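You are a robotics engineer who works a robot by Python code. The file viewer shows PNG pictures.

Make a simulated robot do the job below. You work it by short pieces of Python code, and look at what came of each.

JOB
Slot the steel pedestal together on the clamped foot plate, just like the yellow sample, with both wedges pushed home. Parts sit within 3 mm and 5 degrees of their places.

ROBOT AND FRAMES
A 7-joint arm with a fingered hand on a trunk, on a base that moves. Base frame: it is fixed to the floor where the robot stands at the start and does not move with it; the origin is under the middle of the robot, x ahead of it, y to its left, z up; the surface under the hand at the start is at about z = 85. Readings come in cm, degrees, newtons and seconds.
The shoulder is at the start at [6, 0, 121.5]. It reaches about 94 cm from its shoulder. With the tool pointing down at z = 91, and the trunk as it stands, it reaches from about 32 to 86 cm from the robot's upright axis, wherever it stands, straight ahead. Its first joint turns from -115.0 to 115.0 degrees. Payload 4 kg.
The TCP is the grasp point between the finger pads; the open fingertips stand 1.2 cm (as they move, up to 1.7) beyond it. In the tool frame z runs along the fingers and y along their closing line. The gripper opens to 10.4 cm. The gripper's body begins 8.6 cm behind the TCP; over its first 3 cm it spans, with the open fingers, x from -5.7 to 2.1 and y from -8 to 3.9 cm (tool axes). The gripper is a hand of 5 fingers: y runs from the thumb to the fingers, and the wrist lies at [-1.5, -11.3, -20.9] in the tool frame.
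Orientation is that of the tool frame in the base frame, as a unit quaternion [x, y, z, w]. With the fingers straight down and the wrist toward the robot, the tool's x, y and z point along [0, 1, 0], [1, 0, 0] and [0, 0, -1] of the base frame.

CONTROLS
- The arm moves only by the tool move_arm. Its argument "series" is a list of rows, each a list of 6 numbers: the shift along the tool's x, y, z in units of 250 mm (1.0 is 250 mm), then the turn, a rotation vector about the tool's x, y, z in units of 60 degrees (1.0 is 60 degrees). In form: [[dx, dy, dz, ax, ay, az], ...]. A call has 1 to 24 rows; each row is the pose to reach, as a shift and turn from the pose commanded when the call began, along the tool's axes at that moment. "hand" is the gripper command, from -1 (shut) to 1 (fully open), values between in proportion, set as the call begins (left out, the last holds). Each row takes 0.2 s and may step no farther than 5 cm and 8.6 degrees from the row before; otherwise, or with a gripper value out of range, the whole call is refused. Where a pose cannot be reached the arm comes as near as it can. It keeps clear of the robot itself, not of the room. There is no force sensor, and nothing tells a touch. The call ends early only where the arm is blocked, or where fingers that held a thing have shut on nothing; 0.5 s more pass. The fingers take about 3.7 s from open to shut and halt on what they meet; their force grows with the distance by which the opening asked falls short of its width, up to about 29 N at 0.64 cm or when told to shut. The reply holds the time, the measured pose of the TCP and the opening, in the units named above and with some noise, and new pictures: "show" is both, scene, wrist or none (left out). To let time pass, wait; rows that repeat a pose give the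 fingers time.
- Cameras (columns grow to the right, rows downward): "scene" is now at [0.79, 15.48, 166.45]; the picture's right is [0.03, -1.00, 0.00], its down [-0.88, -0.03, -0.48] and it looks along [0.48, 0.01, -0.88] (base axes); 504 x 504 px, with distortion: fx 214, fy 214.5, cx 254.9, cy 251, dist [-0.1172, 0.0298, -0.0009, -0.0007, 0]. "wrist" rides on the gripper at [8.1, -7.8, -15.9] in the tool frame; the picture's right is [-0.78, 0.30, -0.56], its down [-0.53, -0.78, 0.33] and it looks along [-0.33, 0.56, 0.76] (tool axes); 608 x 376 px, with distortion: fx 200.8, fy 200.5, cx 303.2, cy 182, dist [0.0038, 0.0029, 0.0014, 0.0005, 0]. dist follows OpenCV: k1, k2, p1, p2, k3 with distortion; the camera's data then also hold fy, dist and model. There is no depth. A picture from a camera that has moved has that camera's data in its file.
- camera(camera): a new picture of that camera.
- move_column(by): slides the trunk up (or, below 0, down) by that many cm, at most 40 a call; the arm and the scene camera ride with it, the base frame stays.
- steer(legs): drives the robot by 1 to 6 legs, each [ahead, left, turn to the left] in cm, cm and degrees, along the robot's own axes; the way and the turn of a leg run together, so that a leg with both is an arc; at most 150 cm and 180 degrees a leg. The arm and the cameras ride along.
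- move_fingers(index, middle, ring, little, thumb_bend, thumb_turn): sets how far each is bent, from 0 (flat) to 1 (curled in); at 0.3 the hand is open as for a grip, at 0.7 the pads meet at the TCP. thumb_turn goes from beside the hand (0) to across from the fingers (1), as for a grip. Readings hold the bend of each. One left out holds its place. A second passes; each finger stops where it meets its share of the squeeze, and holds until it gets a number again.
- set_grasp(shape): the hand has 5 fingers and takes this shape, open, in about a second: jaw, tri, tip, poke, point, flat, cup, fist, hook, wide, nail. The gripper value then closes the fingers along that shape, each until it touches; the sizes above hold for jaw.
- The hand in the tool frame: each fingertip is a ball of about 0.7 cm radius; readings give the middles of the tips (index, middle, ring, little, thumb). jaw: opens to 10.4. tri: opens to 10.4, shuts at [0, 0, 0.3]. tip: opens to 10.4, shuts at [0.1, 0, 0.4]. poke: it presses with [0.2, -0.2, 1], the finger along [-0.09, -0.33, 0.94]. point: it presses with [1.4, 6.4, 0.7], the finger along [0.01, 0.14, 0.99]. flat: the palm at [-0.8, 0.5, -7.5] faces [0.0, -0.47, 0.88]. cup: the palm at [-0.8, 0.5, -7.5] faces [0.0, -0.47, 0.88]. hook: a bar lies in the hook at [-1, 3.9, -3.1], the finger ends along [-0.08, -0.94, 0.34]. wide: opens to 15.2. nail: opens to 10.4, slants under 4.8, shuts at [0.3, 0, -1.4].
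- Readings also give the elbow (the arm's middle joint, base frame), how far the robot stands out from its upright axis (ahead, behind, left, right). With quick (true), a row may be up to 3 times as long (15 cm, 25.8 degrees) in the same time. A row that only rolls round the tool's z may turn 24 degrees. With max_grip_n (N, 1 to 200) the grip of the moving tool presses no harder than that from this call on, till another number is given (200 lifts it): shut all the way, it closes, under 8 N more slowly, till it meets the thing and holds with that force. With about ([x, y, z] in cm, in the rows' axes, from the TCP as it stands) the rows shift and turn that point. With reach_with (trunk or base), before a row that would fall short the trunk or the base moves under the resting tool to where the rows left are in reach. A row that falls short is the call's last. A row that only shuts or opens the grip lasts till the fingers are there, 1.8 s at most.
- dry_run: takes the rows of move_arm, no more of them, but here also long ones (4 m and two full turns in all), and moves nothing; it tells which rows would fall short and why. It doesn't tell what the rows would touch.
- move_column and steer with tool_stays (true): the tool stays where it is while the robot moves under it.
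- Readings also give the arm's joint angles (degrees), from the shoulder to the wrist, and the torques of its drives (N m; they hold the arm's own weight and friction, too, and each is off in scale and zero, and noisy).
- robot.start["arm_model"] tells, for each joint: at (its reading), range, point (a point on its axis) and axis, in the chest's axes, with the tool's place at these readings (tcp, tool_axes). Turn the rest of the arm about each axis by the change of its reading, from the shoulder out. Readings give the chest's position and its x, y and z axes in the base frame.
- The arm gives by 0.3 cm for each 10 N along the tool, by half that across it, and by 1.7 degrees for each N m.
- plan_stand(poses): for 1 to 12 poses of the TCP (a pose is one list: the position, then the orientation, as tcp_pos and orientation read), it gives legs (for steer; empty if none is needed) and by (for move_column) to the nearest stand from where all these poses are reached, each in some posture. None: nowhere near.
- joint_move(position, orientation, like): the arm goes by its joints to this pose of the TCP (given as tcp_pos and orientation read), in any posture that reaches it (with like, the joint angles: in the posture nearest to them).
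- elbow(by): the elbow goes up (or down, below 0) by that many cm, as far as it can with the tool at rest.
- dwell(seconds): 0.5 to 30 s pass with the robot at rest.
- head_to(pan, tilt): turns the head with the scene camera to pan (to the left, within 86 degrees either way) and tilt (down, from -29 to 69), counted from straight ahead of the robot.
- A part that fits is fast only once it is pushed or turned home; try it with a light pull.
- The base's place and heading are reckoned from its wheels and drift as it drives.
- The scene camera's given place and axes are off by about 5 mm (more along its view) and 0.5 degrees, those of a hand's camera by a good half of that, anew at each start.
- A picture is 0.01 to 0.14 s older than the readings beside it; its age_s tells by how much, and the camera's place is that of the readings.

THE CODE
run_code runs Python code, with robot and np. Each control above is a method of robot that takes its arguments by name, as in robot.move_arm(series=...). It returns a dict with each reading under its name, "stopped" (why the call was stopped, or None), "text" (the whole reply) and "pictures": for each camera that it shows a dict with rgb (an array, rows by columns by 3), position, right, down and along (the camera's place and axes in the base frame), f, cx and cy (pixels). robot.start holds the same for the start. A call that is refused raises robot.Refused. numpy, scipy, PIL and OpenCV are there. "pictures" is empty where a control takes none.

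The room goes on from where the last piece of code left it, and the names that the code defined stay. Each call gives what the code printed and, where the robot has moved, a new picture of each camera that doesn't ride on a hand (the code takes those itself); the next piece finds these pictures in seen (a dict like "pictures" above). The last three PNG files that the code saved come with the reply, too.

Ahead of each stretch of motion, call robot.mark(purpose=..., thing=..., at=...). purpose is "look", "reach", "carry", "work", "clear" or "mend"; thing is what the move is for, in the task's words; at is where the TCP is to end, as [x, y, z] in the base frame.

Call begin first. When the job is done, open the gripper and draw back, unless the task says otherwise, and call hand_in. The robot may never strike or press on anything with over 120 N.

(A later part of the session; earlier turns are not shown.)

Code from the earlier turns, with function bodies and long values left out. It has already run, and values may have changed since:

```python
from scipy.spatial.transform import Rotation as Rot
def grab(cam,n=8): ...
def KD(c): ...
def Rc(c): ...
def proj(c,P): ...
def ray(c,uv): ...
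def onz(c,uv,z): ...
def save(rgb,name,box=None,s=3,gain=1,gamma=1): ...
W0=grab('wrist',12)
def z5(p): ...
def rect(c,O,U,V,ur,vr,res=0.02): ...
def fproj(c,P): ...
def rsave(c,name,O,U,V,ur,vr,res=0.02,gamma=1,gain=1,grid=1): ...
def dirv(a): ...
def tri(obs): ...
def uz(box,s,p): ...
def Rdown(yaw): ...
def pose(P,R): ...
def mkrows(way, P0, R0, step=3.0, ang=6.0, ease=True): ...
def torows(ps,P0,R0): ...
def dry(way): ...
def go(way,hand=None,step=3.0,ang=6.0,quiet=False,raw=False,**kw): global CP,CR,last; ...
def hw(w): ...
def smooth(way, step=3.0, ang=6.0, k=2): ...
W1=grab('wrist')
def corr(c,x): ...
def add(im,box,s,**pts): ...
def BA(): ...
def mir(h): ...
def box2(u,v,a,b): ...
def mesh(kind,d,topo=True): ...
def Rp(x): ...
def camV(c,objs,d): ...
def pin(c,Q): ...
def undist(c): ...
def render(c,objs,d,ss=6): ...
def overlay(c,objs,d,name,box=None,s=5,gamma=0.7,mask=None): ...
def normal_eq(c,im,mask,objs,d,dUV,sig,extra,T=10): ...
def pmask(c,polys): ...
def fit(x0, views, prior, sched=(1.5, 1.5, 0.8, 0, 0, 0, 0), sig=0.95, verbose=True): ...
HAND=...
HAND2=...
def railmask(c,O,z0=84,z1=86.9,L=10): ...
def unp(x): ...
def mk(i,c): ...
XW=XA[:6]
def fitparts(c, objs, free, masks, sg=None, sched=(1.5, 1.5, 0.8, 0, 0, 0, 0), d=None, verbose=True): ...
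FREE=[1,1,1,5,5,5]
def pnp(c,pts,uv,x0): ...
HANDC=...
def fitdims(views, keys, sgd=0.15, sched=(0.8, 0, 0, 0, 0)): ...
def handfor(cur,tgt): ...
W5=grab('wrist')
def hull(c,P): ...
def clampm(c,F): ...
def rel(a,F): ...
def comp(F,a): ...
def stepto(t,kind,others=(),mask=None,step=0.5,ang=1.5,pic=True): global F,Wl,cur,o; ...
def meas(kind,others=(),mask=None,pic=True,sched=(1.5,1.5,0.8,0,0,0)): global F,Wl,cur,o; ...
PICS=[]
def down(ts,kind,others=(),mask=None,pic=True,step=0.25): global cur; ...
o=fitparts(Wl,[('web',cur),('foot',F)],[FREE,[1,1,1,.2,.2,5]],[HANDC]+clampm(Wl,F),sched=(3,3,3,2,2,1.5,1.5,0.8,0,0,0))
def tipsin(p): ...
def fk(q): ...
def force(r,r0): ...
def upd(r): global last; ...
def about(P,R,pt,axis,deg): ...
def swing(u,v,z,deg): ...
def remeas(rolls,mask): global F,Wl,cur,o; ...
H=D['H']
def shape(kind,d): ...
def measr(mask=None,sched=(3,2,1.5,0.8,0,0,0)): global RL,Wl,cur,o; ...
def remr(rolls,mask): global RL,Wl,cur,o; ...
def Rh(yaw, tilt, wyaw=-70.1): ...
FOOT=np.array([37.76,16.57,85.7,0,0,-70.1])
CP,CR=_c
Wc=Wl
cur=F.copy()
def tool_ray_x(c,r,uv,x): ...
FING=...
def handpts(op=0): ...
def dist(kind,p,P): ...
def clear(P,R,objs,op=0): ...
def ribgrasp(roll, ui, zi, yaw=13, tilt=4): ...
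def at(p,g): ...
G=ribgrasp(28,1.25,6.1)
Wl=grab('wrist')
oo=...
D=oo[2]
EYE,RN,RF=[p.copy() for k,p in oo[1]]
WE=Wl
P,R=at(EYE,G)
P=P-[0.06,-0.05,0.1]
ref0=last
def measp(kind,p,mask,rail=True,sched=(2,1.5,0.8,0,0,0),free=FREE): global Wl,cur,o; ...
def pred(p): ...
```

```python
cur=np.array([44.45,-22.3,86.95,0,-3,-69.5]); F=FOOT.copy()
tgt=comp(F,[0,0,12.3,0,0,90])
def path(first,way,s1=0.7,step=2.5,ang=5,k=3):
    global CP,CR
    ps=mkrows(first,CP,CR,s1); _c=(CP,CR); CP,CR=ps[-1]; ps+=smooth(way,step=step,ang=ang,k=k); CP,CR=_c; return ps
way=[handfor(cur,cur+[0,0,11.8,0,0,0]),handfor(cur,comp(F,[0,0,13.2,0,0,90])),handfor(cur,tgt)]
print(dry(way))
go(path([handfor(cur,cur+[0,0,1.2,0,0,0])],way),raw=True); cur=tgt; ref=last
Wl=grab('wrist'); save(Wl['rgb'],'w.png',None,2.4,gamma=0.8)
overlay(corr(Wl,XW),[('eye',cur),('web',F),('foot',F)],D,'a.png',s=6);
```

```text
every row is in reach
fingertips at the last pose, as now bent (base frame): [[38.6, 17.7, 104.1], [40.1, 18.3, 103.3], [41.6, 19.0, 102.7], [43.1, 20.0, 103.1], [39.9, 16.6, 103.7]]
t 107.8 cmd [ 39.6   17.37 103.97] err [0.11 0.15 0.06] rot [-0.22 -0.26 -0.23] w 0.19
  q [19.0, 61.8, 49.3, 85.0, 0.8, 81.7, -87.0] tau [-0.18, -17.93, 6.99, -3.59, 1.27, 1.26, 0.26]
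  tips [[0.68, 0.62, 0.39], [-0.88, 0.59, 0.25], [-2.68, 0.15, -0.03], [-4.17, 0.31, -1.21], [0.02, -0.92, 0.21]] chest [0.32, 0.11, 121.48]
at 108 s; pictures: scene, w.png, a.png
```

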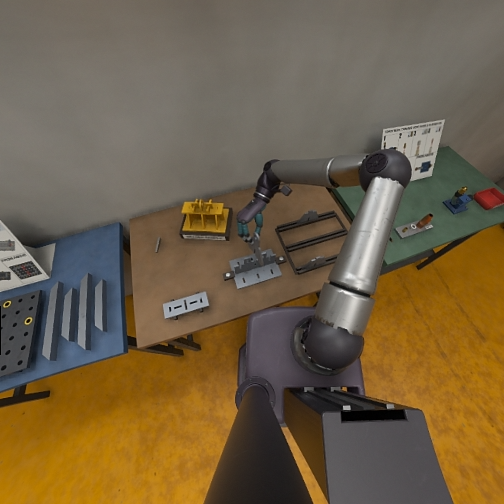

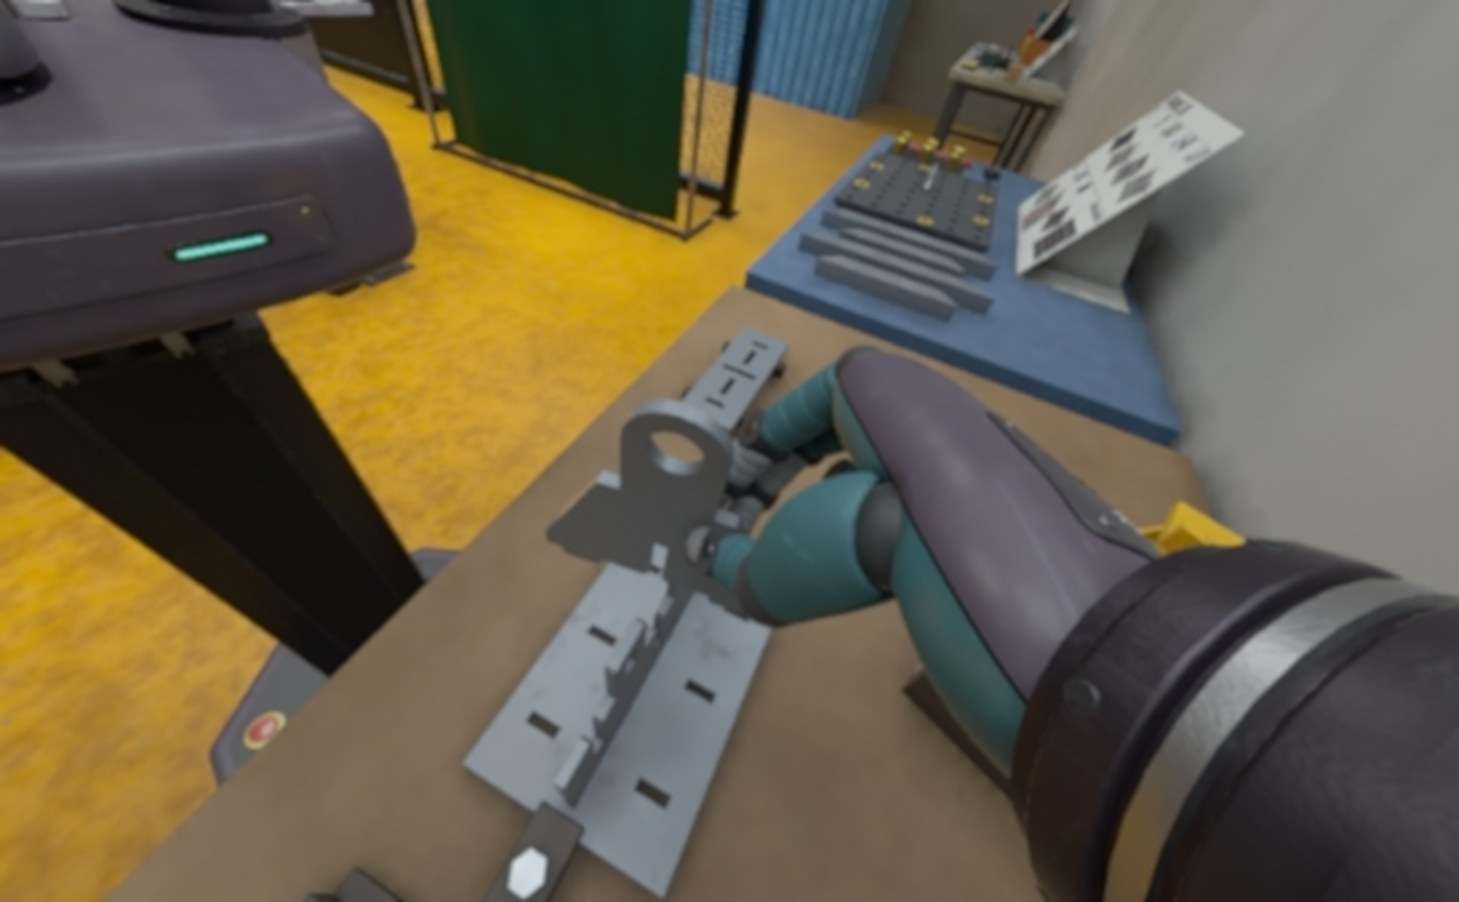

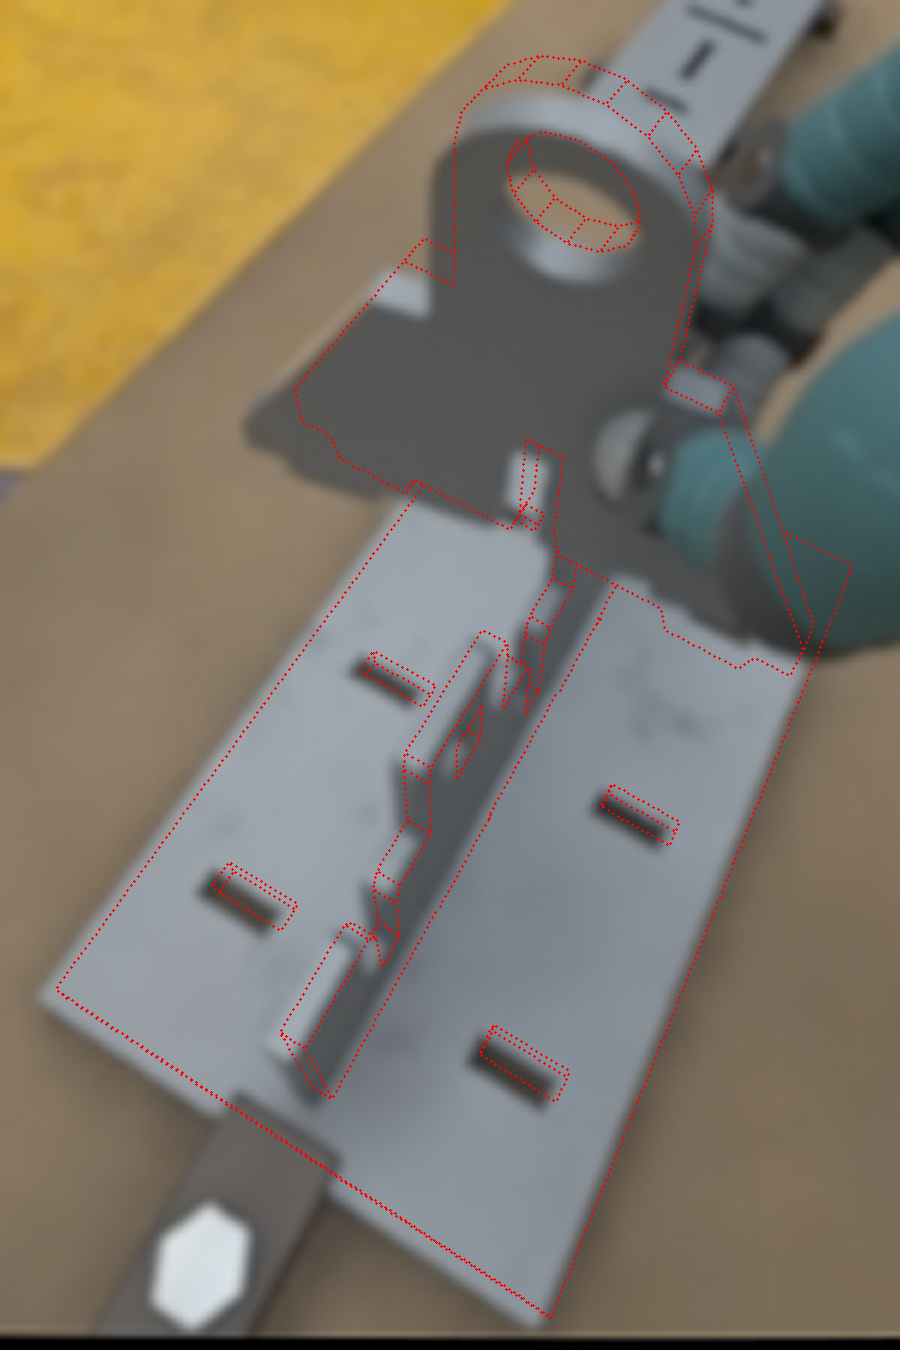

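```python
WR1=Wl
p=pnp(Wl,[(-2.8,-.28,H),(-1.865,-.28,H),(1.865,-.28,H),(2.8,-.28,H),(-5.5,-.28,0),(-0.55,-.28,0),(0,-.28,H+3.25)],[pin(corr(Wl,XW),np.array([[0,0,1.]]))[0]*0+np.array(render(corr(Wl,XW),[('eye',cur),('web',F),('foot',F)],D)[1][:2])+(np.array(q)+.5)/6-.5 for q in [(368,299),(429,319),(668,390),(720,410),(250,448),(505,530),(571,228)]],cur)
o=fitparts(Wl,[('eye',p),('foot',F),('web',F)],[FREE,[1,1,1,.3,.3,5],FREE],[HANDC]+clampm(Wl,F),sched=(2.5,2.5,1.5,1.5,0.8,0,0))
cur=o[1][0][1]
cal=[(W0,[HAND],[]),(W1,[HAND],[]),(W5,[HANDC],[('web',[37.68,16.57,87.82,-0.3,-0.13,-68.12])]),(Wc,[HANDC],'w'),(PICS[[i for i,c in enumerate(PICS) if c is Wc][0]+1],[HAND],'w'),(WE,[HAND],'w'),(WR1,[HANDC,hull(WR1,mesh('eye',D,False)*1.05@Rp(cur).T+cur[:3])],'w')]
def calib(cal):
    n=len(cal); x0=np.r_[XW,FOOT[:3],FOOT[5],np.zeros(6*n)]; mu=x0.copy(); mu[:6]=0; s=np.r_[[.3]*6,[2]*4,([.08]*3+[.12]*3)*n]; vs=[]
    for i,(c,m,ex) in enumerate(cal):
        m=m+clampm(c,FOOT)+([] if ex=='w' else [hull(c,mesh(k,D,False)*1.03@Rp(p).T+np.array(p[:3])) for k,p in ex])
        def f(x,i=i,c=c,ex=ex):
            Fp=np.r_[x[6:9],0,0,x[9]]; return corr(corr(c,x[:6]),x[10+6*i:16+6*i]),[('foot',Fp)]+([('web',Fp+[0,0,0.04,0,0,0])] if ex=='w' else []),D
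        vs.append((c,m,f))
    x,sd=fit(x0,vs,lambda x:(x-mu)/s,sched=(2.5,2,1.5,1,0,0,0),sig=0.9); print(x[:10],sd[:10]); print(x[10:].reshape(-1,6)); return x
xc=calib(cal)
```

```text
pnp [37.58 16.35 98.4   4.49  2.18 31.56] 1.5418736183574424
fit rms [2.41] last step/sd 0.73
eye [37.455, 16.244, 98.208, 3.654, 2.903, 30.47] [0.02, 0.015, 0.041, 0.101, 0.068, 0.142]
foot [37.679, 16.214, 85.821, -0.048, 0.019, -70.048] [0.006, 0.006, 0.031, 0.243, 0.205, 0.052]
web [37.756, 16.149, 85.931, -0.255, -0.75, -69.784] [0.02, 0.034, 0.095, 0.074, 0.269, 0.083]
fit rms [2.41 2.94 2.43 2.4  2.42 2.5  2.66] last step/sd 0.08
[ -0.01   0.03   0.12  -0.15  -0.45   0.08  37.85  16.48  85.72 -70.07] [0.09 0.12 0.11 0.07 0.07 0.08 0.07 0.07 0.16 0.1 ]
[[-0.06 -0.03 -0.02  0.03  0.06 -0.07]
 [-0.05  0.02 -0.04  0.1  -0.03 -0.06]
 [ 0.08  0.07 -0.09  0.01  0.02  0.04]
 [-0.01  0.03  0.09 -0.14 -0.02  0.  ]
 [ 0.02 -0.04  0.04 -0.04 -0.05 -0.1 ]
 [ 0.03  0.    0.03 -0.03  0.11  0.03]
 [-0.01 -0.05 -0.    0.03 -0.17  0.17]]
at 108 s; pictures: none, as the robot has not moved
```

```python
XW=xc[:6].copy(); FOOT=np.r_[xc[6:9],0,0,xc[9]]; F=FOOT.copy()
WEB=('web',[0,0,0.04,0,0,0])
meas('eye',[WEB],pic=False); print(tipsin(cur))
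down([[0,0,11.5,0,0,90],[0,0,8.0,0,0,90]],'eye',[WEB],step=0.8); print(tipsin(cur),force(last,ref))
```

```text
fit rms [2.3] last step/sd 0.20
eye [37.5, 16.344, 98.118, 3.785, 2.656, 30.374] [0.02, 0.015, 0.041, 0.101, 0.068, 0.144]
foot [37.756, 16.365, 85.715, -0.018, 0.049, -70.131] [0.006, 0.006, 0.029, 0.18, 0.162, 0.05]
web [37.824, 16.309, 85.813, -0.034, -0.533, -69.894] [0.019, 0.032, 0.089, 0.075, 0.248, 0.081]
REL eye [-0.078, -0.252, 12.403, 3.733, 2.647, 100.503]
REL web [0.076, 0.044, 0.098, -0.016, -0.583, 0.237]
[[ 1.45  0.93  6.04]
 [ 2.91  0.93  5.46]
 [ 4.63  0.52  4.85]
 [ 6.5   0.6   5.25]
 [ 2.09 -0.6   5.74]]
t 110.8 cmd [39.63 17.26 99.66] err [ 0.19  0.03 -0.  ] rot [-0.16 -0.12  0.12] w 0.19
  q [21.9, 61.9, 46.8, 91.1, 1.1, 67.9, -85.7] tau [0.21, -17.98, 7.0, -2.17, 1.12, 1.07, 0.19]
  tips [[0.72, 0.53, 0.4], [-0.84, 0.57, 0.21], [-2.68, -0.02, -0.11], [-4.17, 0.31, -1.21], [0.12, -0.92, 0.13]] chest [0.31, 0.11, 121.48]
fit rms [2.65] last step/sd 0.14
eye [38.016, 16.541, 93.556, -0.172, -2.658, 16.009] [0.024, 0.019, 0.058, 0.133, 0.087, 0.127]
foot [37.758, 16.54, 85.556, -0.049, 0.128, -70.234] [0.006, 0.005, 0.024, 0.177, 0.167, 0.047]
web [37.818, 16.459, 85.771, -0.082, -0.564, -69.932] [0.016, 0.033, 0.106, 0.067, 0.278, 0.082]
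REL eye [0.069, 0.237, 8.0, -0.296, -2.715, 86.248]
REL web [0.096, 0.029, 0.215, -0.034, -0.692, 0.301]
[[ 1.37  0.69  6.08]
 [ 2.82  0.87  5.48]
 [ 4.6   0.44  4.79]
 [ 6.42  0.83  5.04]
 [ 2.1  -0.71  5.85]] [ 0.97 -0.41  2.17]
at 111 s; pictures: scene, a.png
```

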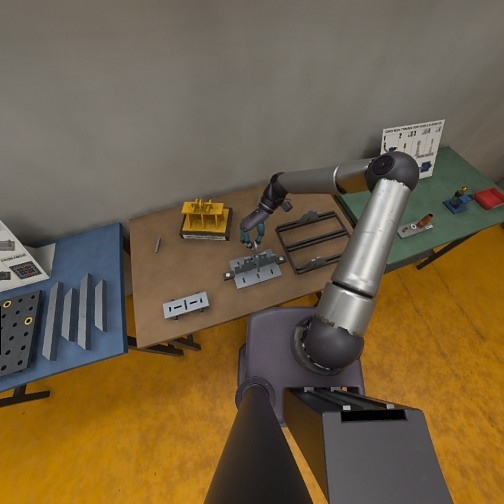

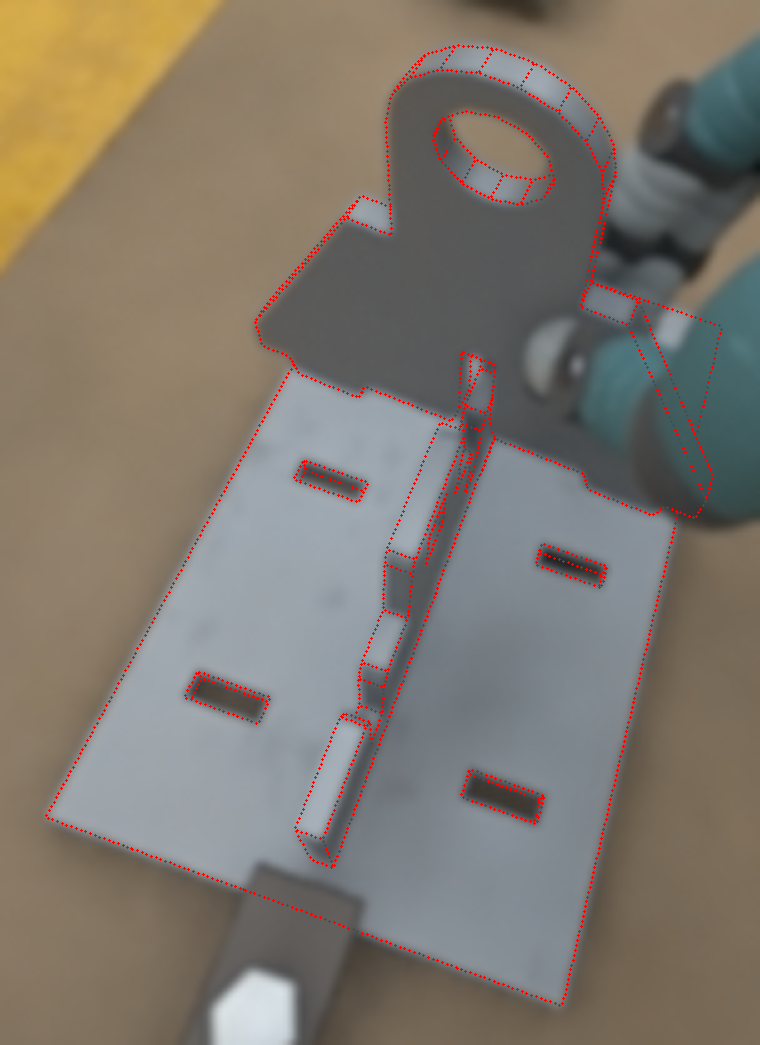

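```python
down([[0,0,7.4,0,0,90],[0,0,4.0,0,0,90]],'eye',[WEB],step=0.6); print(tipsin(cur),force(last,ref))
```

```text
t 113.3 cmd [39.61 17.42 95.57] err [0.11 0.02 0.1 ] rot [-0.08  0.22  0.02] w 0.16
  q [18.0, 68.8, 44.1, 85.8, -1.5, 70.5, -87.2] tau [-0.05, -18.24, 6.44, -2.76, 1.1, 1.03, 0.2]
  tips [[0.67, 0.52, 0.25], [-0.89, 0.41, 0.22], [-2.69, -0.01, -0.03], [-4.17, 0.31, -1.21], [0.11, -0.89, 0.3]] chest [0.32, 0.12, 121.48]
fit rms [2.39] last step/sd 0.52
eye [37.746, 16.623, 89.66, 0.894, 0.012, 16.894] [0.03, 0.018, 0.059, 0.135, 0.102, 0.118]
foot [37.736, 16.368, 85.649, 0.005, 0.343, -70.066] [0.005, 0.003, 0.019, 0.159, 0.146, 0.036]
web [37.768, 16.352, 85.623, 0.064, -0.257, -69.824] [0.014, 0.02, 0.067, 0.057, 0.185, 0.07]
REL eye [-0.26, 0.097, 4.009, 0.551, -0.001, 86.96]
REL web [0.026, 0.024, -0.027, 0.057, -0.6, 0.242]
[[ 1.37  0.74  6.18]
 [ 2.74  0.84  5.42]
 [ 4.45  0.65  4.69]
 [ 6.28  1.12  5.01]
 [ 1.96 -0.58  5.71]] [ 0.46 -0.16  1.88]
at 113 s; pictures: scene, a.png
```

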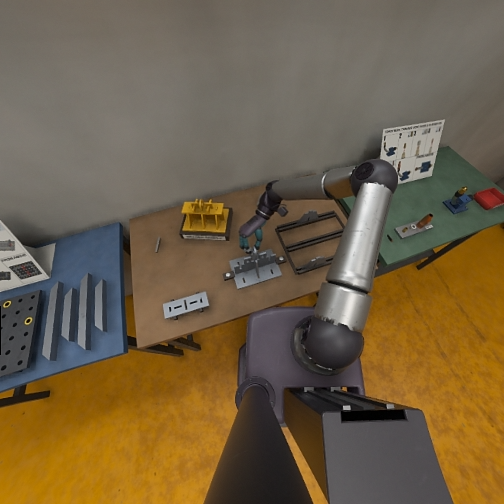

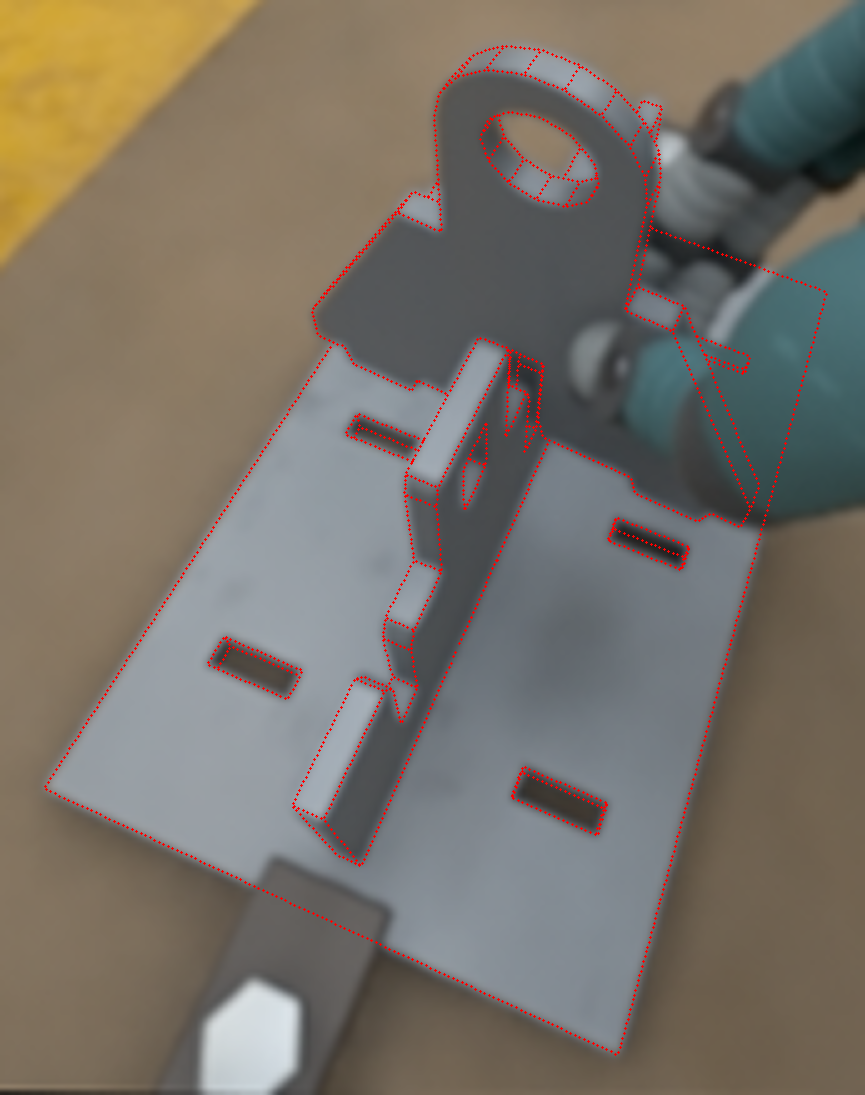

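```python
down([[0,0,3.8,0,0,90],[0,0,2.7,0,0,90]],'eye',[WEB],step=0.3,pic=False); f=force(last,ref); print(f)
if rel(cur,F)[2]<2.95 and f[2]<6:
    down([[0,0,1.1,0,0,90]],'eye',[WEB],step=0.4); print(tipsin(cur),force(last,ref))
```

```text
t 115.2 cmd [39.54 17.3  94.26] err [0.03 0.06 0.01] rot [-0.04  0.18 -0.08] w 0.13
  q [16.2, 70.4, 43.2, 84.3, -3.3, 71.4, -88.4] tau [-0.21, -19.23, 7.14, -2.26, 1.18, 1.13, 0.27]
  tips [[0.76, 0.6, 0.27], [-1.03, 0.39, 0.3], [-2.82, 0.11, -0.01], [-4.17, 0.31, -1.21], [0.06, -1.1, 0.32]] chest [0.32, 0.11, 121.48]
fit rms [2.49] last step/sd 0.82
eye [37.771, 16.526, 88.337, 0.359, -0.83, 19.789] [0.037, 0.019, 0.069, 0.159, 0.12, 0.155]
foot [37.72, 16.492, 85.777, 0.066, 0.403, -70.307] [0.006, 0.003, 0.019, 0.162, 0.129, 0.037]
web [37.765, 16.453, 85.758, 0.088, -0.374, -70.053] [0.012, 0.021, 0.038, 0.053, 0.179, 0.066]
REL eye [-0.033, 0.063, 2.559, -0.044, -0.764, 90.102]
REL web [0.052, 0.029, -0.019, 0.02, -0.777, 0.255]
[ 0.75 -0.25  0.94]
t 116.5 cmd [39.56 17.28 92.78] err [ 0.16  0.07 -0.01] rot [ 0.34 -0.15  0.08] w 0.14
  q [15.7, 72.3, 42.5, 83.2, -3.8, 71.0, -89.0] tau [0.43, -18.96, 6.57, -0.84, 1.11, 1.53, 0.28]
  tips [[0.72, 0.6, 0.41], [-1.12, 0.53, 0.2], [-2.75, -0.09, 0.0], [-4.17, 0.31, -1.21], [0.13, -0.89, 0.24]] chest [0.35, 0.12, 121.48]
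fit rms [2.49] last step/sd 0.19
eye [37.709, 16.261, 86.905, -1.314, -0.017, 21.748] [0.036, 0.018, 0.063, 0.161, 0.122, 0.164]
foot [37.638, 16.4, 85.656, -0.032, 0.414, -70.087] [0.006, 0.003, 0.02, 0.159, 0.135, 0.034]
web [37.672, 16.38, 85.713, 0.414, -0.275, -69.867] [0.01, 0.016, 0.028, 0.05, 0.128, 0.055]
REL eye [0.146, 0.018, 1.25, -1.729, -0.036, 91.835]
REL web [0.03, 0.024, 0.057, 0.445, -0.69, 0.219]
[[ 1.41  0.67  5.96]
 [ 3.1   0.81  5.21]
 [ 4.64  0.38  4.49]
 [ 6.45  0.85  4.87]
 [ 2.09 -0.74  5.61]] [2.75 0.93 0.96]
at 117 s; pictures: scene, a.png
```

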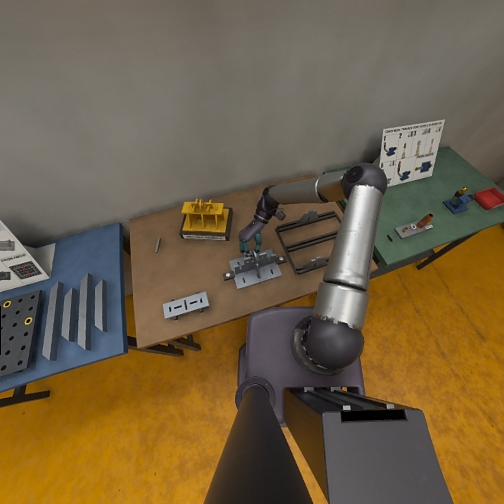

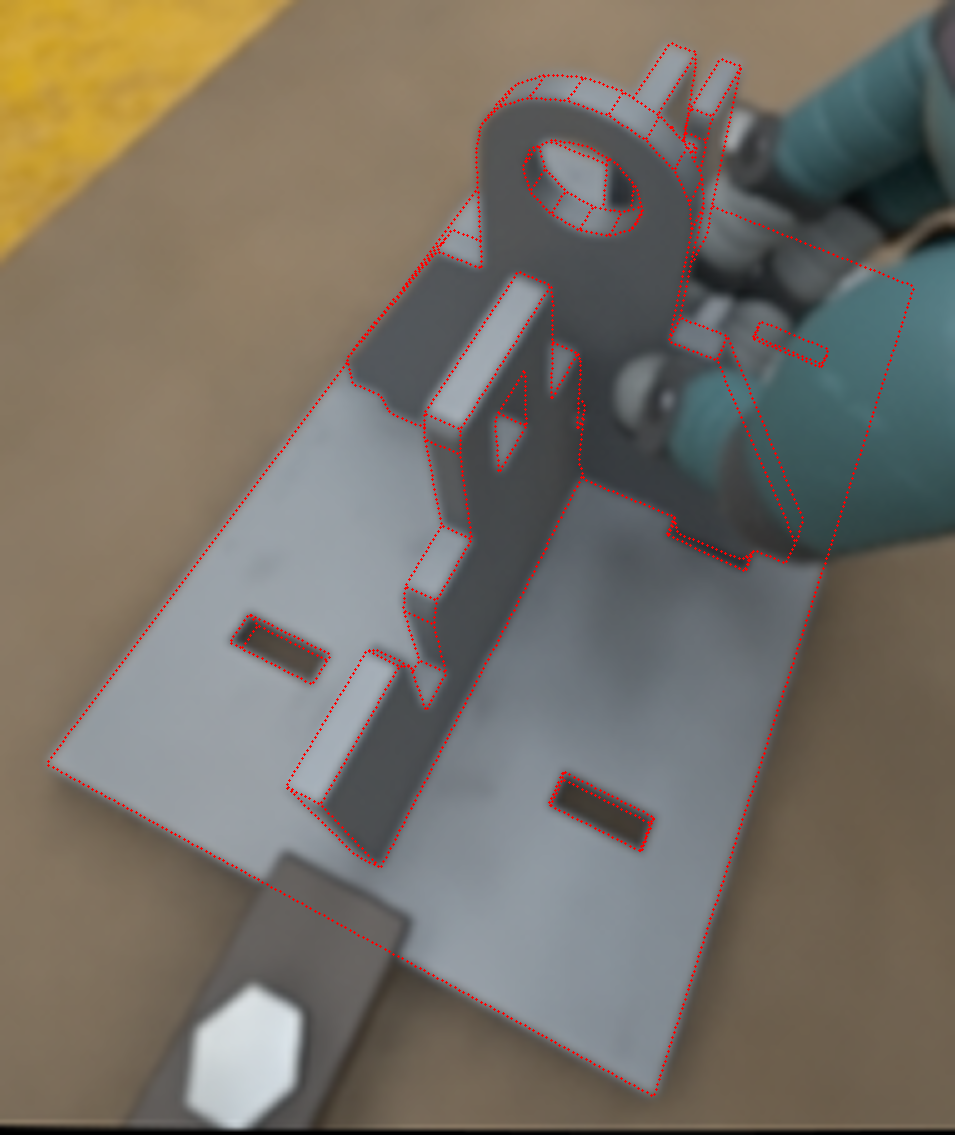

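```python
down([[0,0,1.0,-0.3,0,90],[0,0,0.45,-0.3,0,90]],'eye',[WEB],step=0.15); print(force(last,ref))
```

```text
t 118.0 cmd [39.58 17.22 91.98] err [0.05 0.03 0.06] rot [ 0.15 -0.31 -0.24] w 0.14
  q [17.0, 73.8, 42.5, 83.2, -3.2, 69.8, -89.7] tau [0.07, -18.04, 6.45, -0.6, 0.95, 1.6, 0.3]
  tips [[0.72, 0.6, 0.41], [-1.12, 0.53, 0.2], [-2.75, 0.01, 0.06], [-4.17, 0.31, -1.21], [0.13, -0.89, 0.24]] chest [0.34, 0.11, 121.53]
fit rms [2.57] last step/sd 0.33
eye [37.696, 16.416, 85.937, 0.01, -0.628, 19.789] [0.048, 0.046, 0.076, 0.299, 0.143, 0.436]
foot [37.721, 16.429, 85.686, -0.01, 0.34, -70.191] [0.006, 0.004, 0.022, 0.171, 0.13, 0.044]
web [37.691, 16.427, 85.757, 0.117, 0.006, -70.163] [0.009, 0.012, 0.022, 0.047, 0.106, 0.044]
REL eye [0.002, -0.028, 0.251, -0.329, -0.637, 89.984]
REL web [-0.01, -0.029, 0.07, 0.126, -0.334, 0.028]
[3.75 0.9  1.99]
at 118 s; pictures: scene, a.png
```

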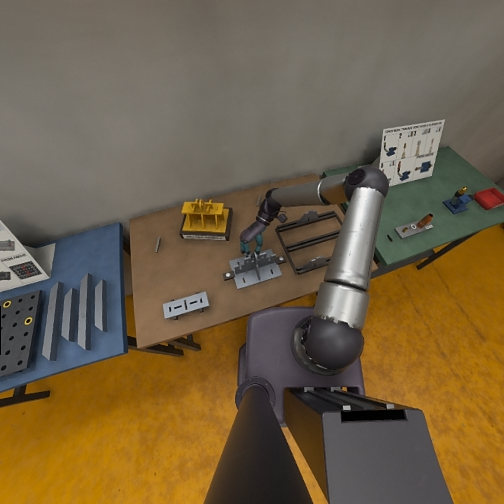

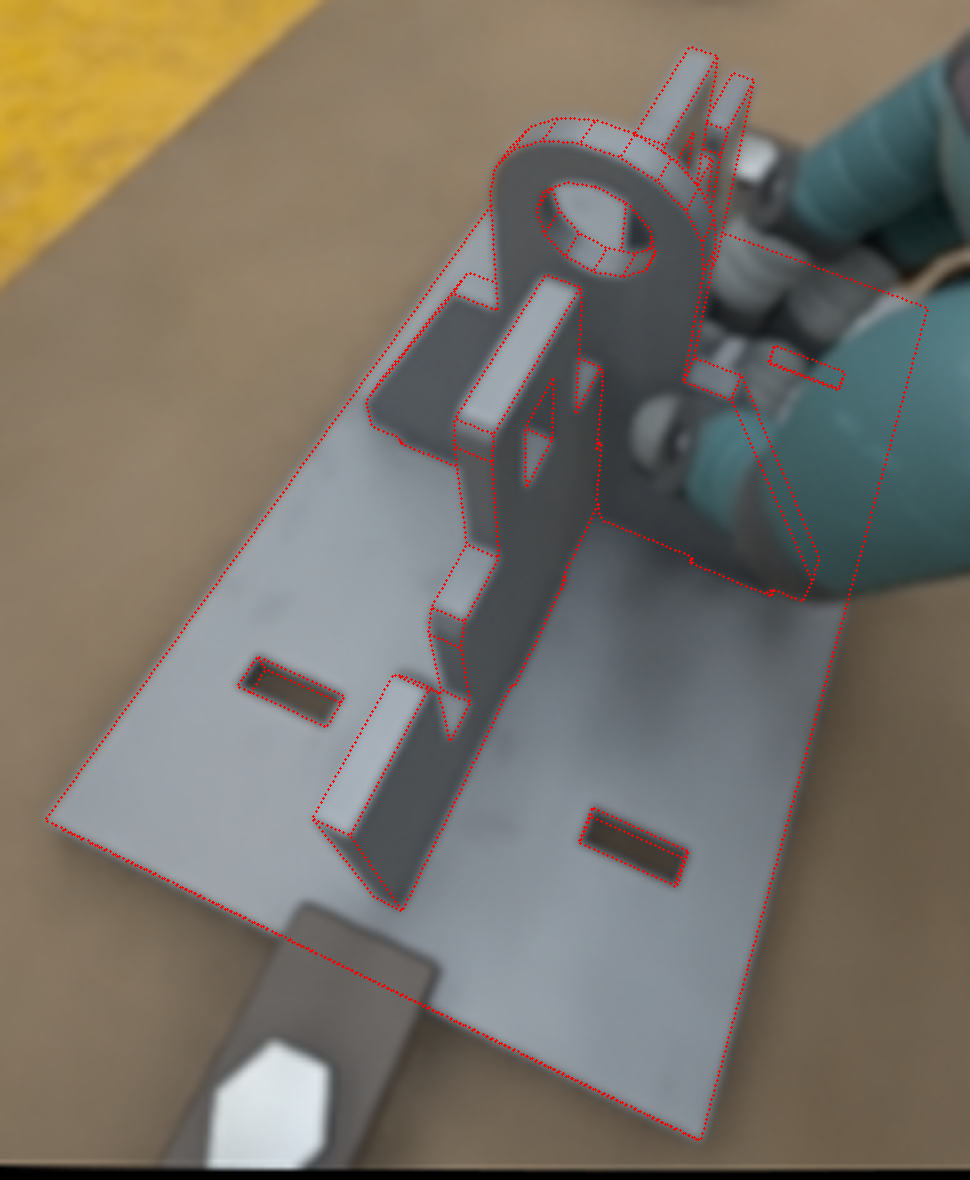

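```python
down([[0,-0.03,-0.25,-0.3,-0.5,90]],'eye',[WEB],step=0.2,pic=False); print(force(last,ref))
robot.mark(purpose='clear',thing='middle rib with the eye',at=list(map(float,CP+3*dirv(20)+[0,0,9])))
go([(CP+0.1*dirv(20)+[0,0,0.1],CR)]*4,raw=True,hand=hw(2.6),quiet=True)
go(smooth([(CP+3*dirv(20)+[0,0,9],CR)],step=2,k=3),raw=True)
cur=comp(F,[0,0,0.04,0,0,90]); meas('eye',[WEB],mask=HAND)
```

```text
t 118.8 cmd [39.59 17.23 91.47] err [0.17 0.13 0.4 ] rot [ 0.15 -0.2  -0.12] w 0.16
  q [16.8, 74.2, 42.3, 82.8, -3.2, 69.9, -89.8] tau [-0.38, -16.37, 4.75, -0.32, 0.49, 1.26, 0.19]
  tips [[0.72, 0.6, 0.41], [-1.12, 0.53, 0.2], [-2.75, 0.01, 0.06], [-4.17, 0.31, -1.21], [0.13, -0.89, 0.24]] chest [0.31, 0.09, 121.54]
fit rms [2.59] last step/sd 1.52
eye [37.729, 16.515, 85.659, -0.741, -0.259, 19.236] [0.052, 0.053, 0.091, 0.386, 0.115, 0.551]
foot [37.751, 16.559, 85.674, -0.017, 0.354, -70.2] [0.006, 0.004, 0.022, 0.17, 0.13, 0.045]
web [37.72, 16.56, 85.733, 0.027, 0.082, -70.171] [0.009, 0.012, 0.021, 0.047, 0.104, 0.044]
REL eye [0.034, -0.035, -0.014, -1.095, -0.28, 89.437]
REL web [-0.012, -0.029, 0.059, 0.044, -0.273, 0.029]
[4.93 0.79 6.44]
t 122.0 cmd [ 42.5   18.29 100.57] err [-0.07  0.12  0.01] rot [ 0.07  0.12 -0.11] w 2.82
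  q [16.3, 66.6, 46.3, 79.1, 0.6, 79.1, -84.6] tau [0.09, -18.6, 6.1, -3.3, 0.8, 0.8, 0.15]
  tips [[0.53, 1.97, 0.41], [-1.13, 2.03, 0.32], [-2.71, 2.09, 0.01], [-4.17, 2.2, -1.26], [-0.06, -2.13, 0.23]] chest [0.29, 0.09, 121.53]
fit rms [2.64] last step/sd 0.11
eye [37.685, 16.449, 85.964, 0.092, -0.128, 19.808] [0.058, 0.029, 0.119, 0.198, 0.223, 0.244]
foot [37.634, 16.476, 85.738, 0.058, 0.375, -70.12] [0.009, 0.005, 0.026, 0.16, 0.118, 0.048]
web [37.617, 16.452, 85.783, 0.049, -0.215, -69.998] [0.015, 0.022, 0.042, 0.07, 0.182, 0.068]
REL eye [0.041, 0.04, 0.227, -0.283, -0.07, 89.93]
REL web [0.017, -0.024, 0.046, -0.01, -0.59, 0.123]
at 122 s; pictures: scene, a.png
```

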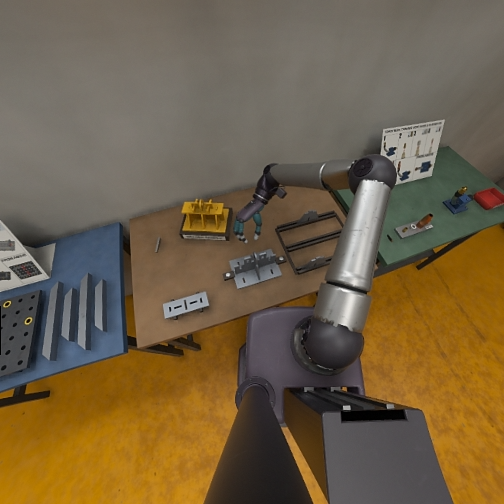

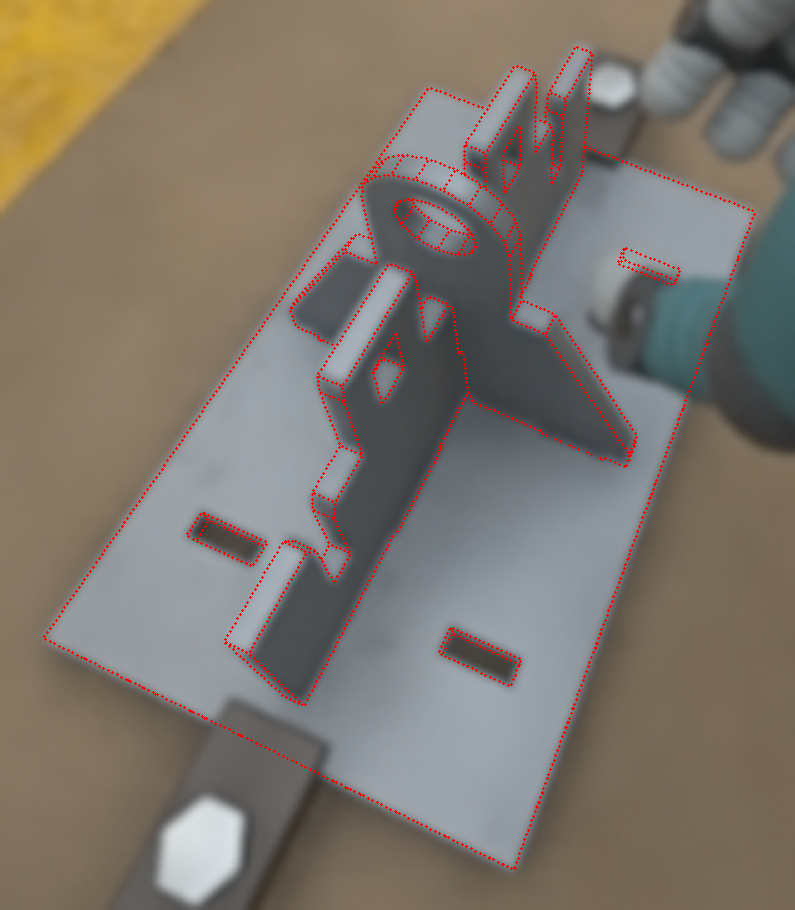

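```python
G=ribgrasp(28,1.3,6.05,yaw=11)
o=fitparts(WE,[('rib',RN),('rib',RF)],[[1,1,.1,3,.3,2]]*2,[HAND]+[railmask(corr(WE,XW),O,z1=87.1) for O in (RN,RF)]); RN,RF=[p.copy() for k,p in o[1]]
for p in (RN,RF): p[2:]=[85.72,0,0,-70.1]
robot.mark(purpose='reach',thing='first end rib',at=list(map(float,at(RN,G)[0])))
go(smooth([at(RN+[0,0,7,0,0,0],G),at(RN+[0,0,3.5,0,0,0],G)],step=3,ang=6,k=2),raw=True,hand=hw(4.2))
measp('rib',RN,HAND,free=[1,1,.1,3,.3,2]); RN=cur.copy(); RN[3:5]=0
P,R=at(RN,G); P=P-[0.08,-0.03,0.05]
go(smooth([(P,R)],step=1.5,k=2),raw=True); ref0=last
measp('rib',RN,HAND2,free=[1,1,.1,3,.3,2]); print(pred(cur))
```

```text
fit rms [1.94] last step/sd 0.06
rib [39.249, -8.142, 85.794, 0.05, -0.046, -70.283] [0.047, 0.102, 0.084, 0.412, 0.261, 0.249]
rib [62.499, -7.52, 85.65, -0.529, -0.037, -70.263] [0.209, 0.135, 0.091, 1.503, 0.261, 0.942]
t 126.9 cmd [ 40.13 -10.06  95.25] err [ 0.05 -0.   -0.08] rot [-0.09  0.19  0.25] w 4.31
  q [78.8, 60.0, 41.5, 112.6, 26.6, 34.4, -94.9] tau [-0.31, -14.4, 5.53, -0.79, 0.38, 0.73, 0.07]
  tips [[0.63, 2.73, 0.45], [-1.15, 2.71, 0.23], [-2.76, 2.8, -0.07], [-4.26, 3.08, -1.21], [0.02, -2.97, 0.26]] chest [0.04, -0.18, 121.52]
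fit rms [2.58] last step/sd 0.04
rib [39.389, -8.05, 85.74, 0.543, -0.004, -70.152] [0.07, 0.05, 0.07, 0.543, 0.271, 0.229]
t 128.3 cmd [40.19 -9.94 91.72] err [ 0.02 -0.09  0.14] rot [-0.09  0.19  0.3 ] w 4.31
  q [78.0, 65.7, 39.8, 110.6, 25.2, 31.9, -97.3] tau [-0.06, -14.91, 5.61, -0.64, 0.31, 0.74, 0.08]
  tips [[0.63, 2.73, 0.45], [-1.15, 2.71, 0.23], [-2.76, 2.8, -0.07], [-4.26, 3.08, -1.21], [0.02, -2.97, 0.26]] chest [0.04, -0.18, 121.52]
fit rms [2.51] last step/sd 0.11
rib [39.23, -8.094, 85.815, 0.139, -0.003, -70.14] [0.062, 0.045, 0.056, 0.495, 0.264, 0.217]
[[ 1.35  0.85  6.06]
 [ 2.95  0.81  5.26]
 [ 4.55  0.81  4.81]
 [ 6.35  1.21  5.24]
 [ 2.06 -0.62  5.81]]
at 128 s; pictures: scene, b.png
```

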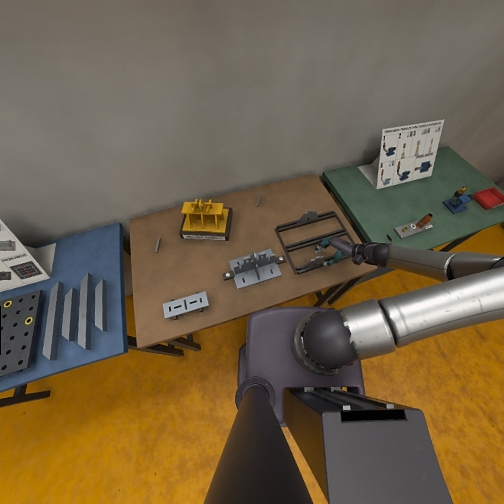

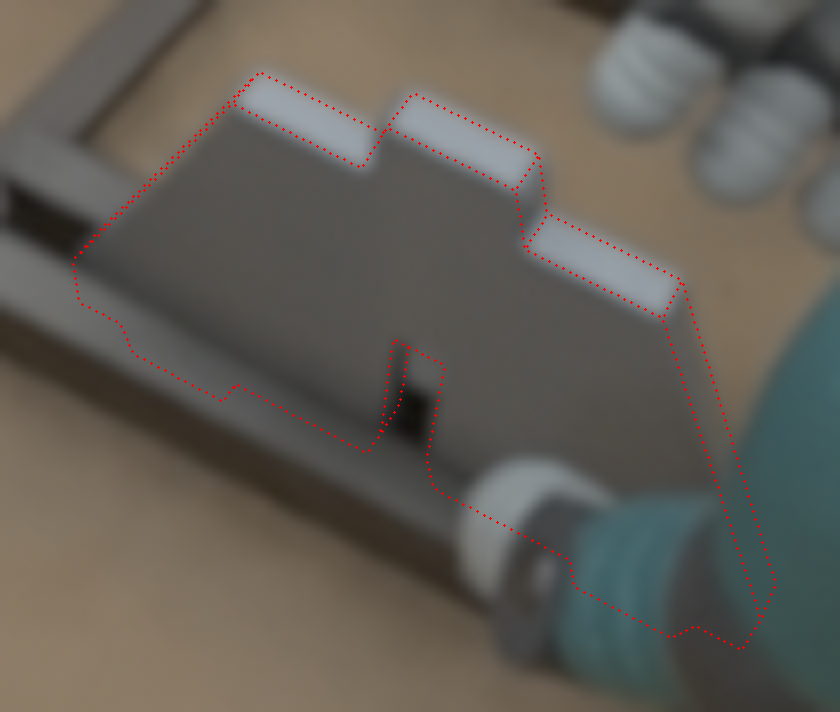

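```python
go([(CP,CR)],hand=-1)
robot.mark(purpose='carry',thing='first end rib into the left notch of the web',at=list(map(float,at(comp(FOOT,[-6,0,0,0,0,90]),G)[0])))
go([(CP+[0,0,2.6],CR)],step=0.55); measp('rib',cur+[0,0,2.5,0,-2,0],HANDC,rail=False,sched=(3,3,2,1.5,0.8,0,0,0)); print(tipsin(cur),force(last,ref0))
if cur[2]>87.9 and abs(cur[4])<7:
    F=FOOT.copy(); tgt=comp(F,[-6,0,11.5,0,0,90])
    way=[handfor(cur,cur+[0,0,8,0,0,0]),handfor(cur,comp(F,[10,-2,14.5,0,0,45])),handfor(cur,comp(F,[-6.3,0,14.5,0,0,90])),handfor(cur,tgt)]
    go(smooth(way,step=2.5,ang=5,k=2),raw=True); cur=tgt; ref=last
    EY=('eye',[0,0,0.04,0,0,90])
    meas('rib',[WEB,EY],sched=(3,3,2,1.5,0.8,0,0)); print(tipsin(cur))
```

```text
t 131.0 cmd [40.19 -9.94 91.72] err [ 0.06 -0.09  0.13] rot [-0.01  0.19  0.03] w 0.01
  q [78.0, 65.8, 39.8, 110.6, 25.3, 31.8, -97.3] tau [0.23, -14.85, 6.09, -0.01, 0.19, 1.04, -0.01]
  tips [[0.61, 0.57, 0.5], [-1.21, 0.41, 0.28], [-2.79, 0.0, -0.03], [-4.32, 0.2, -1.25], [0.1, -0.83, 0.16]] chest [0.04, -0.19, 121.52]
t 132.5 cmd [40.19 -9.94 94.32] err [-0.01  0.14  0.12] rot [-0.13 -0.04  0.14] w 0.01
  q [78.9, 61.4, 41.4, 112.4, 26.0, 33.3, -95.3] tau [-0.03, -15.7, 6.39, -0.55, 0.58, 1.33, 0.24]
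  tips [[0.56, 0.54, 0.49], [-1.26, 0.48, 0.32], [-2.79, 0.0, -0.03], [-4.32, 0.2, -1.25], [0.04, -0.93, 0.21]] chest [0.05, -0.18, 121.51]
fit rms [4.36] last step/sd 0.35
rib [39.055, -8.73, 88.713, 0.276, -5.307, -64.048] [0.055, 0.112, 0.186, 0.369, 0.586, 0.426]
[[ 1.23  1.11  5.53]
 [ 2.86  1.2   4.7 ]
 [ 4.35  0.83  4.12]
 [ 6.29  1.04  4.36]
 [ 1.85 -0.33  5.27]] [ 0.82  0.22 -4.3 ]
t 139.0 cmd [ 37.59  23.32 102.65] err [0.07 0.12 0.16] rot [-0.24 -0.1  -0.33] w 0.01
  q [15.1, 63.2, 50.3, 88.1, 3.7, 71.1, -78.0] tau [0.22, -17.33, 6.93, -2.92, 1.18, 0.92, 0.21]
  tips [[0.56, 0.54, 0.49], [-1.26, 0.29, 0.24], [-2.64, -0.32, -0.14], [-4.32, 0.2, -1.25], [0.12, -1.08, 0.33]] chest [0.24, 0.05, 121.63]
fit rms [2.66] last step/sd 0.63
rib [35.493, 22.312, 96.541, -1.373, -0.274, 17.22] [0.04, 0.028, 0.072, 0.168, 0.173, 0.243]
foot [37.726, 16.4, 85.673, 0.012, 0.185, -70.089] [0.006, 0.007, 0.021, 0.17, 0.154, 0.053]
web [37.745, 16.307, 85.811, 0.03, -0.968, -69.954] [0.017, 0.029, 0.052, 0.063, 0.211, 0.068]
eye [37.727, 16.401, 85.848, -0.07, -0.137, 19.782] [0.022, 0.015, 0.075, 0.083, 0.163, 0.114]
REL rib [-6.354, -0.084, 10.848, -1.558, -0.271, 87.31]
REL web [0.093, -0.014, 0.138, 0.017, -1.152, 0.136]
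REL eye [-0.002, 0.002, 0.174, -0.254, -0.125, 89.872]
[[ 1.67  0.79  6.25]
 [ 3.34  0.77  5.45]
 [ 4.74  0.32  4.93]
 [ 6.72  0.95  5.04]
 [ 2.22 -0.76  5.88]]
at 139 s; pictures: scene, b.png, a.png
```

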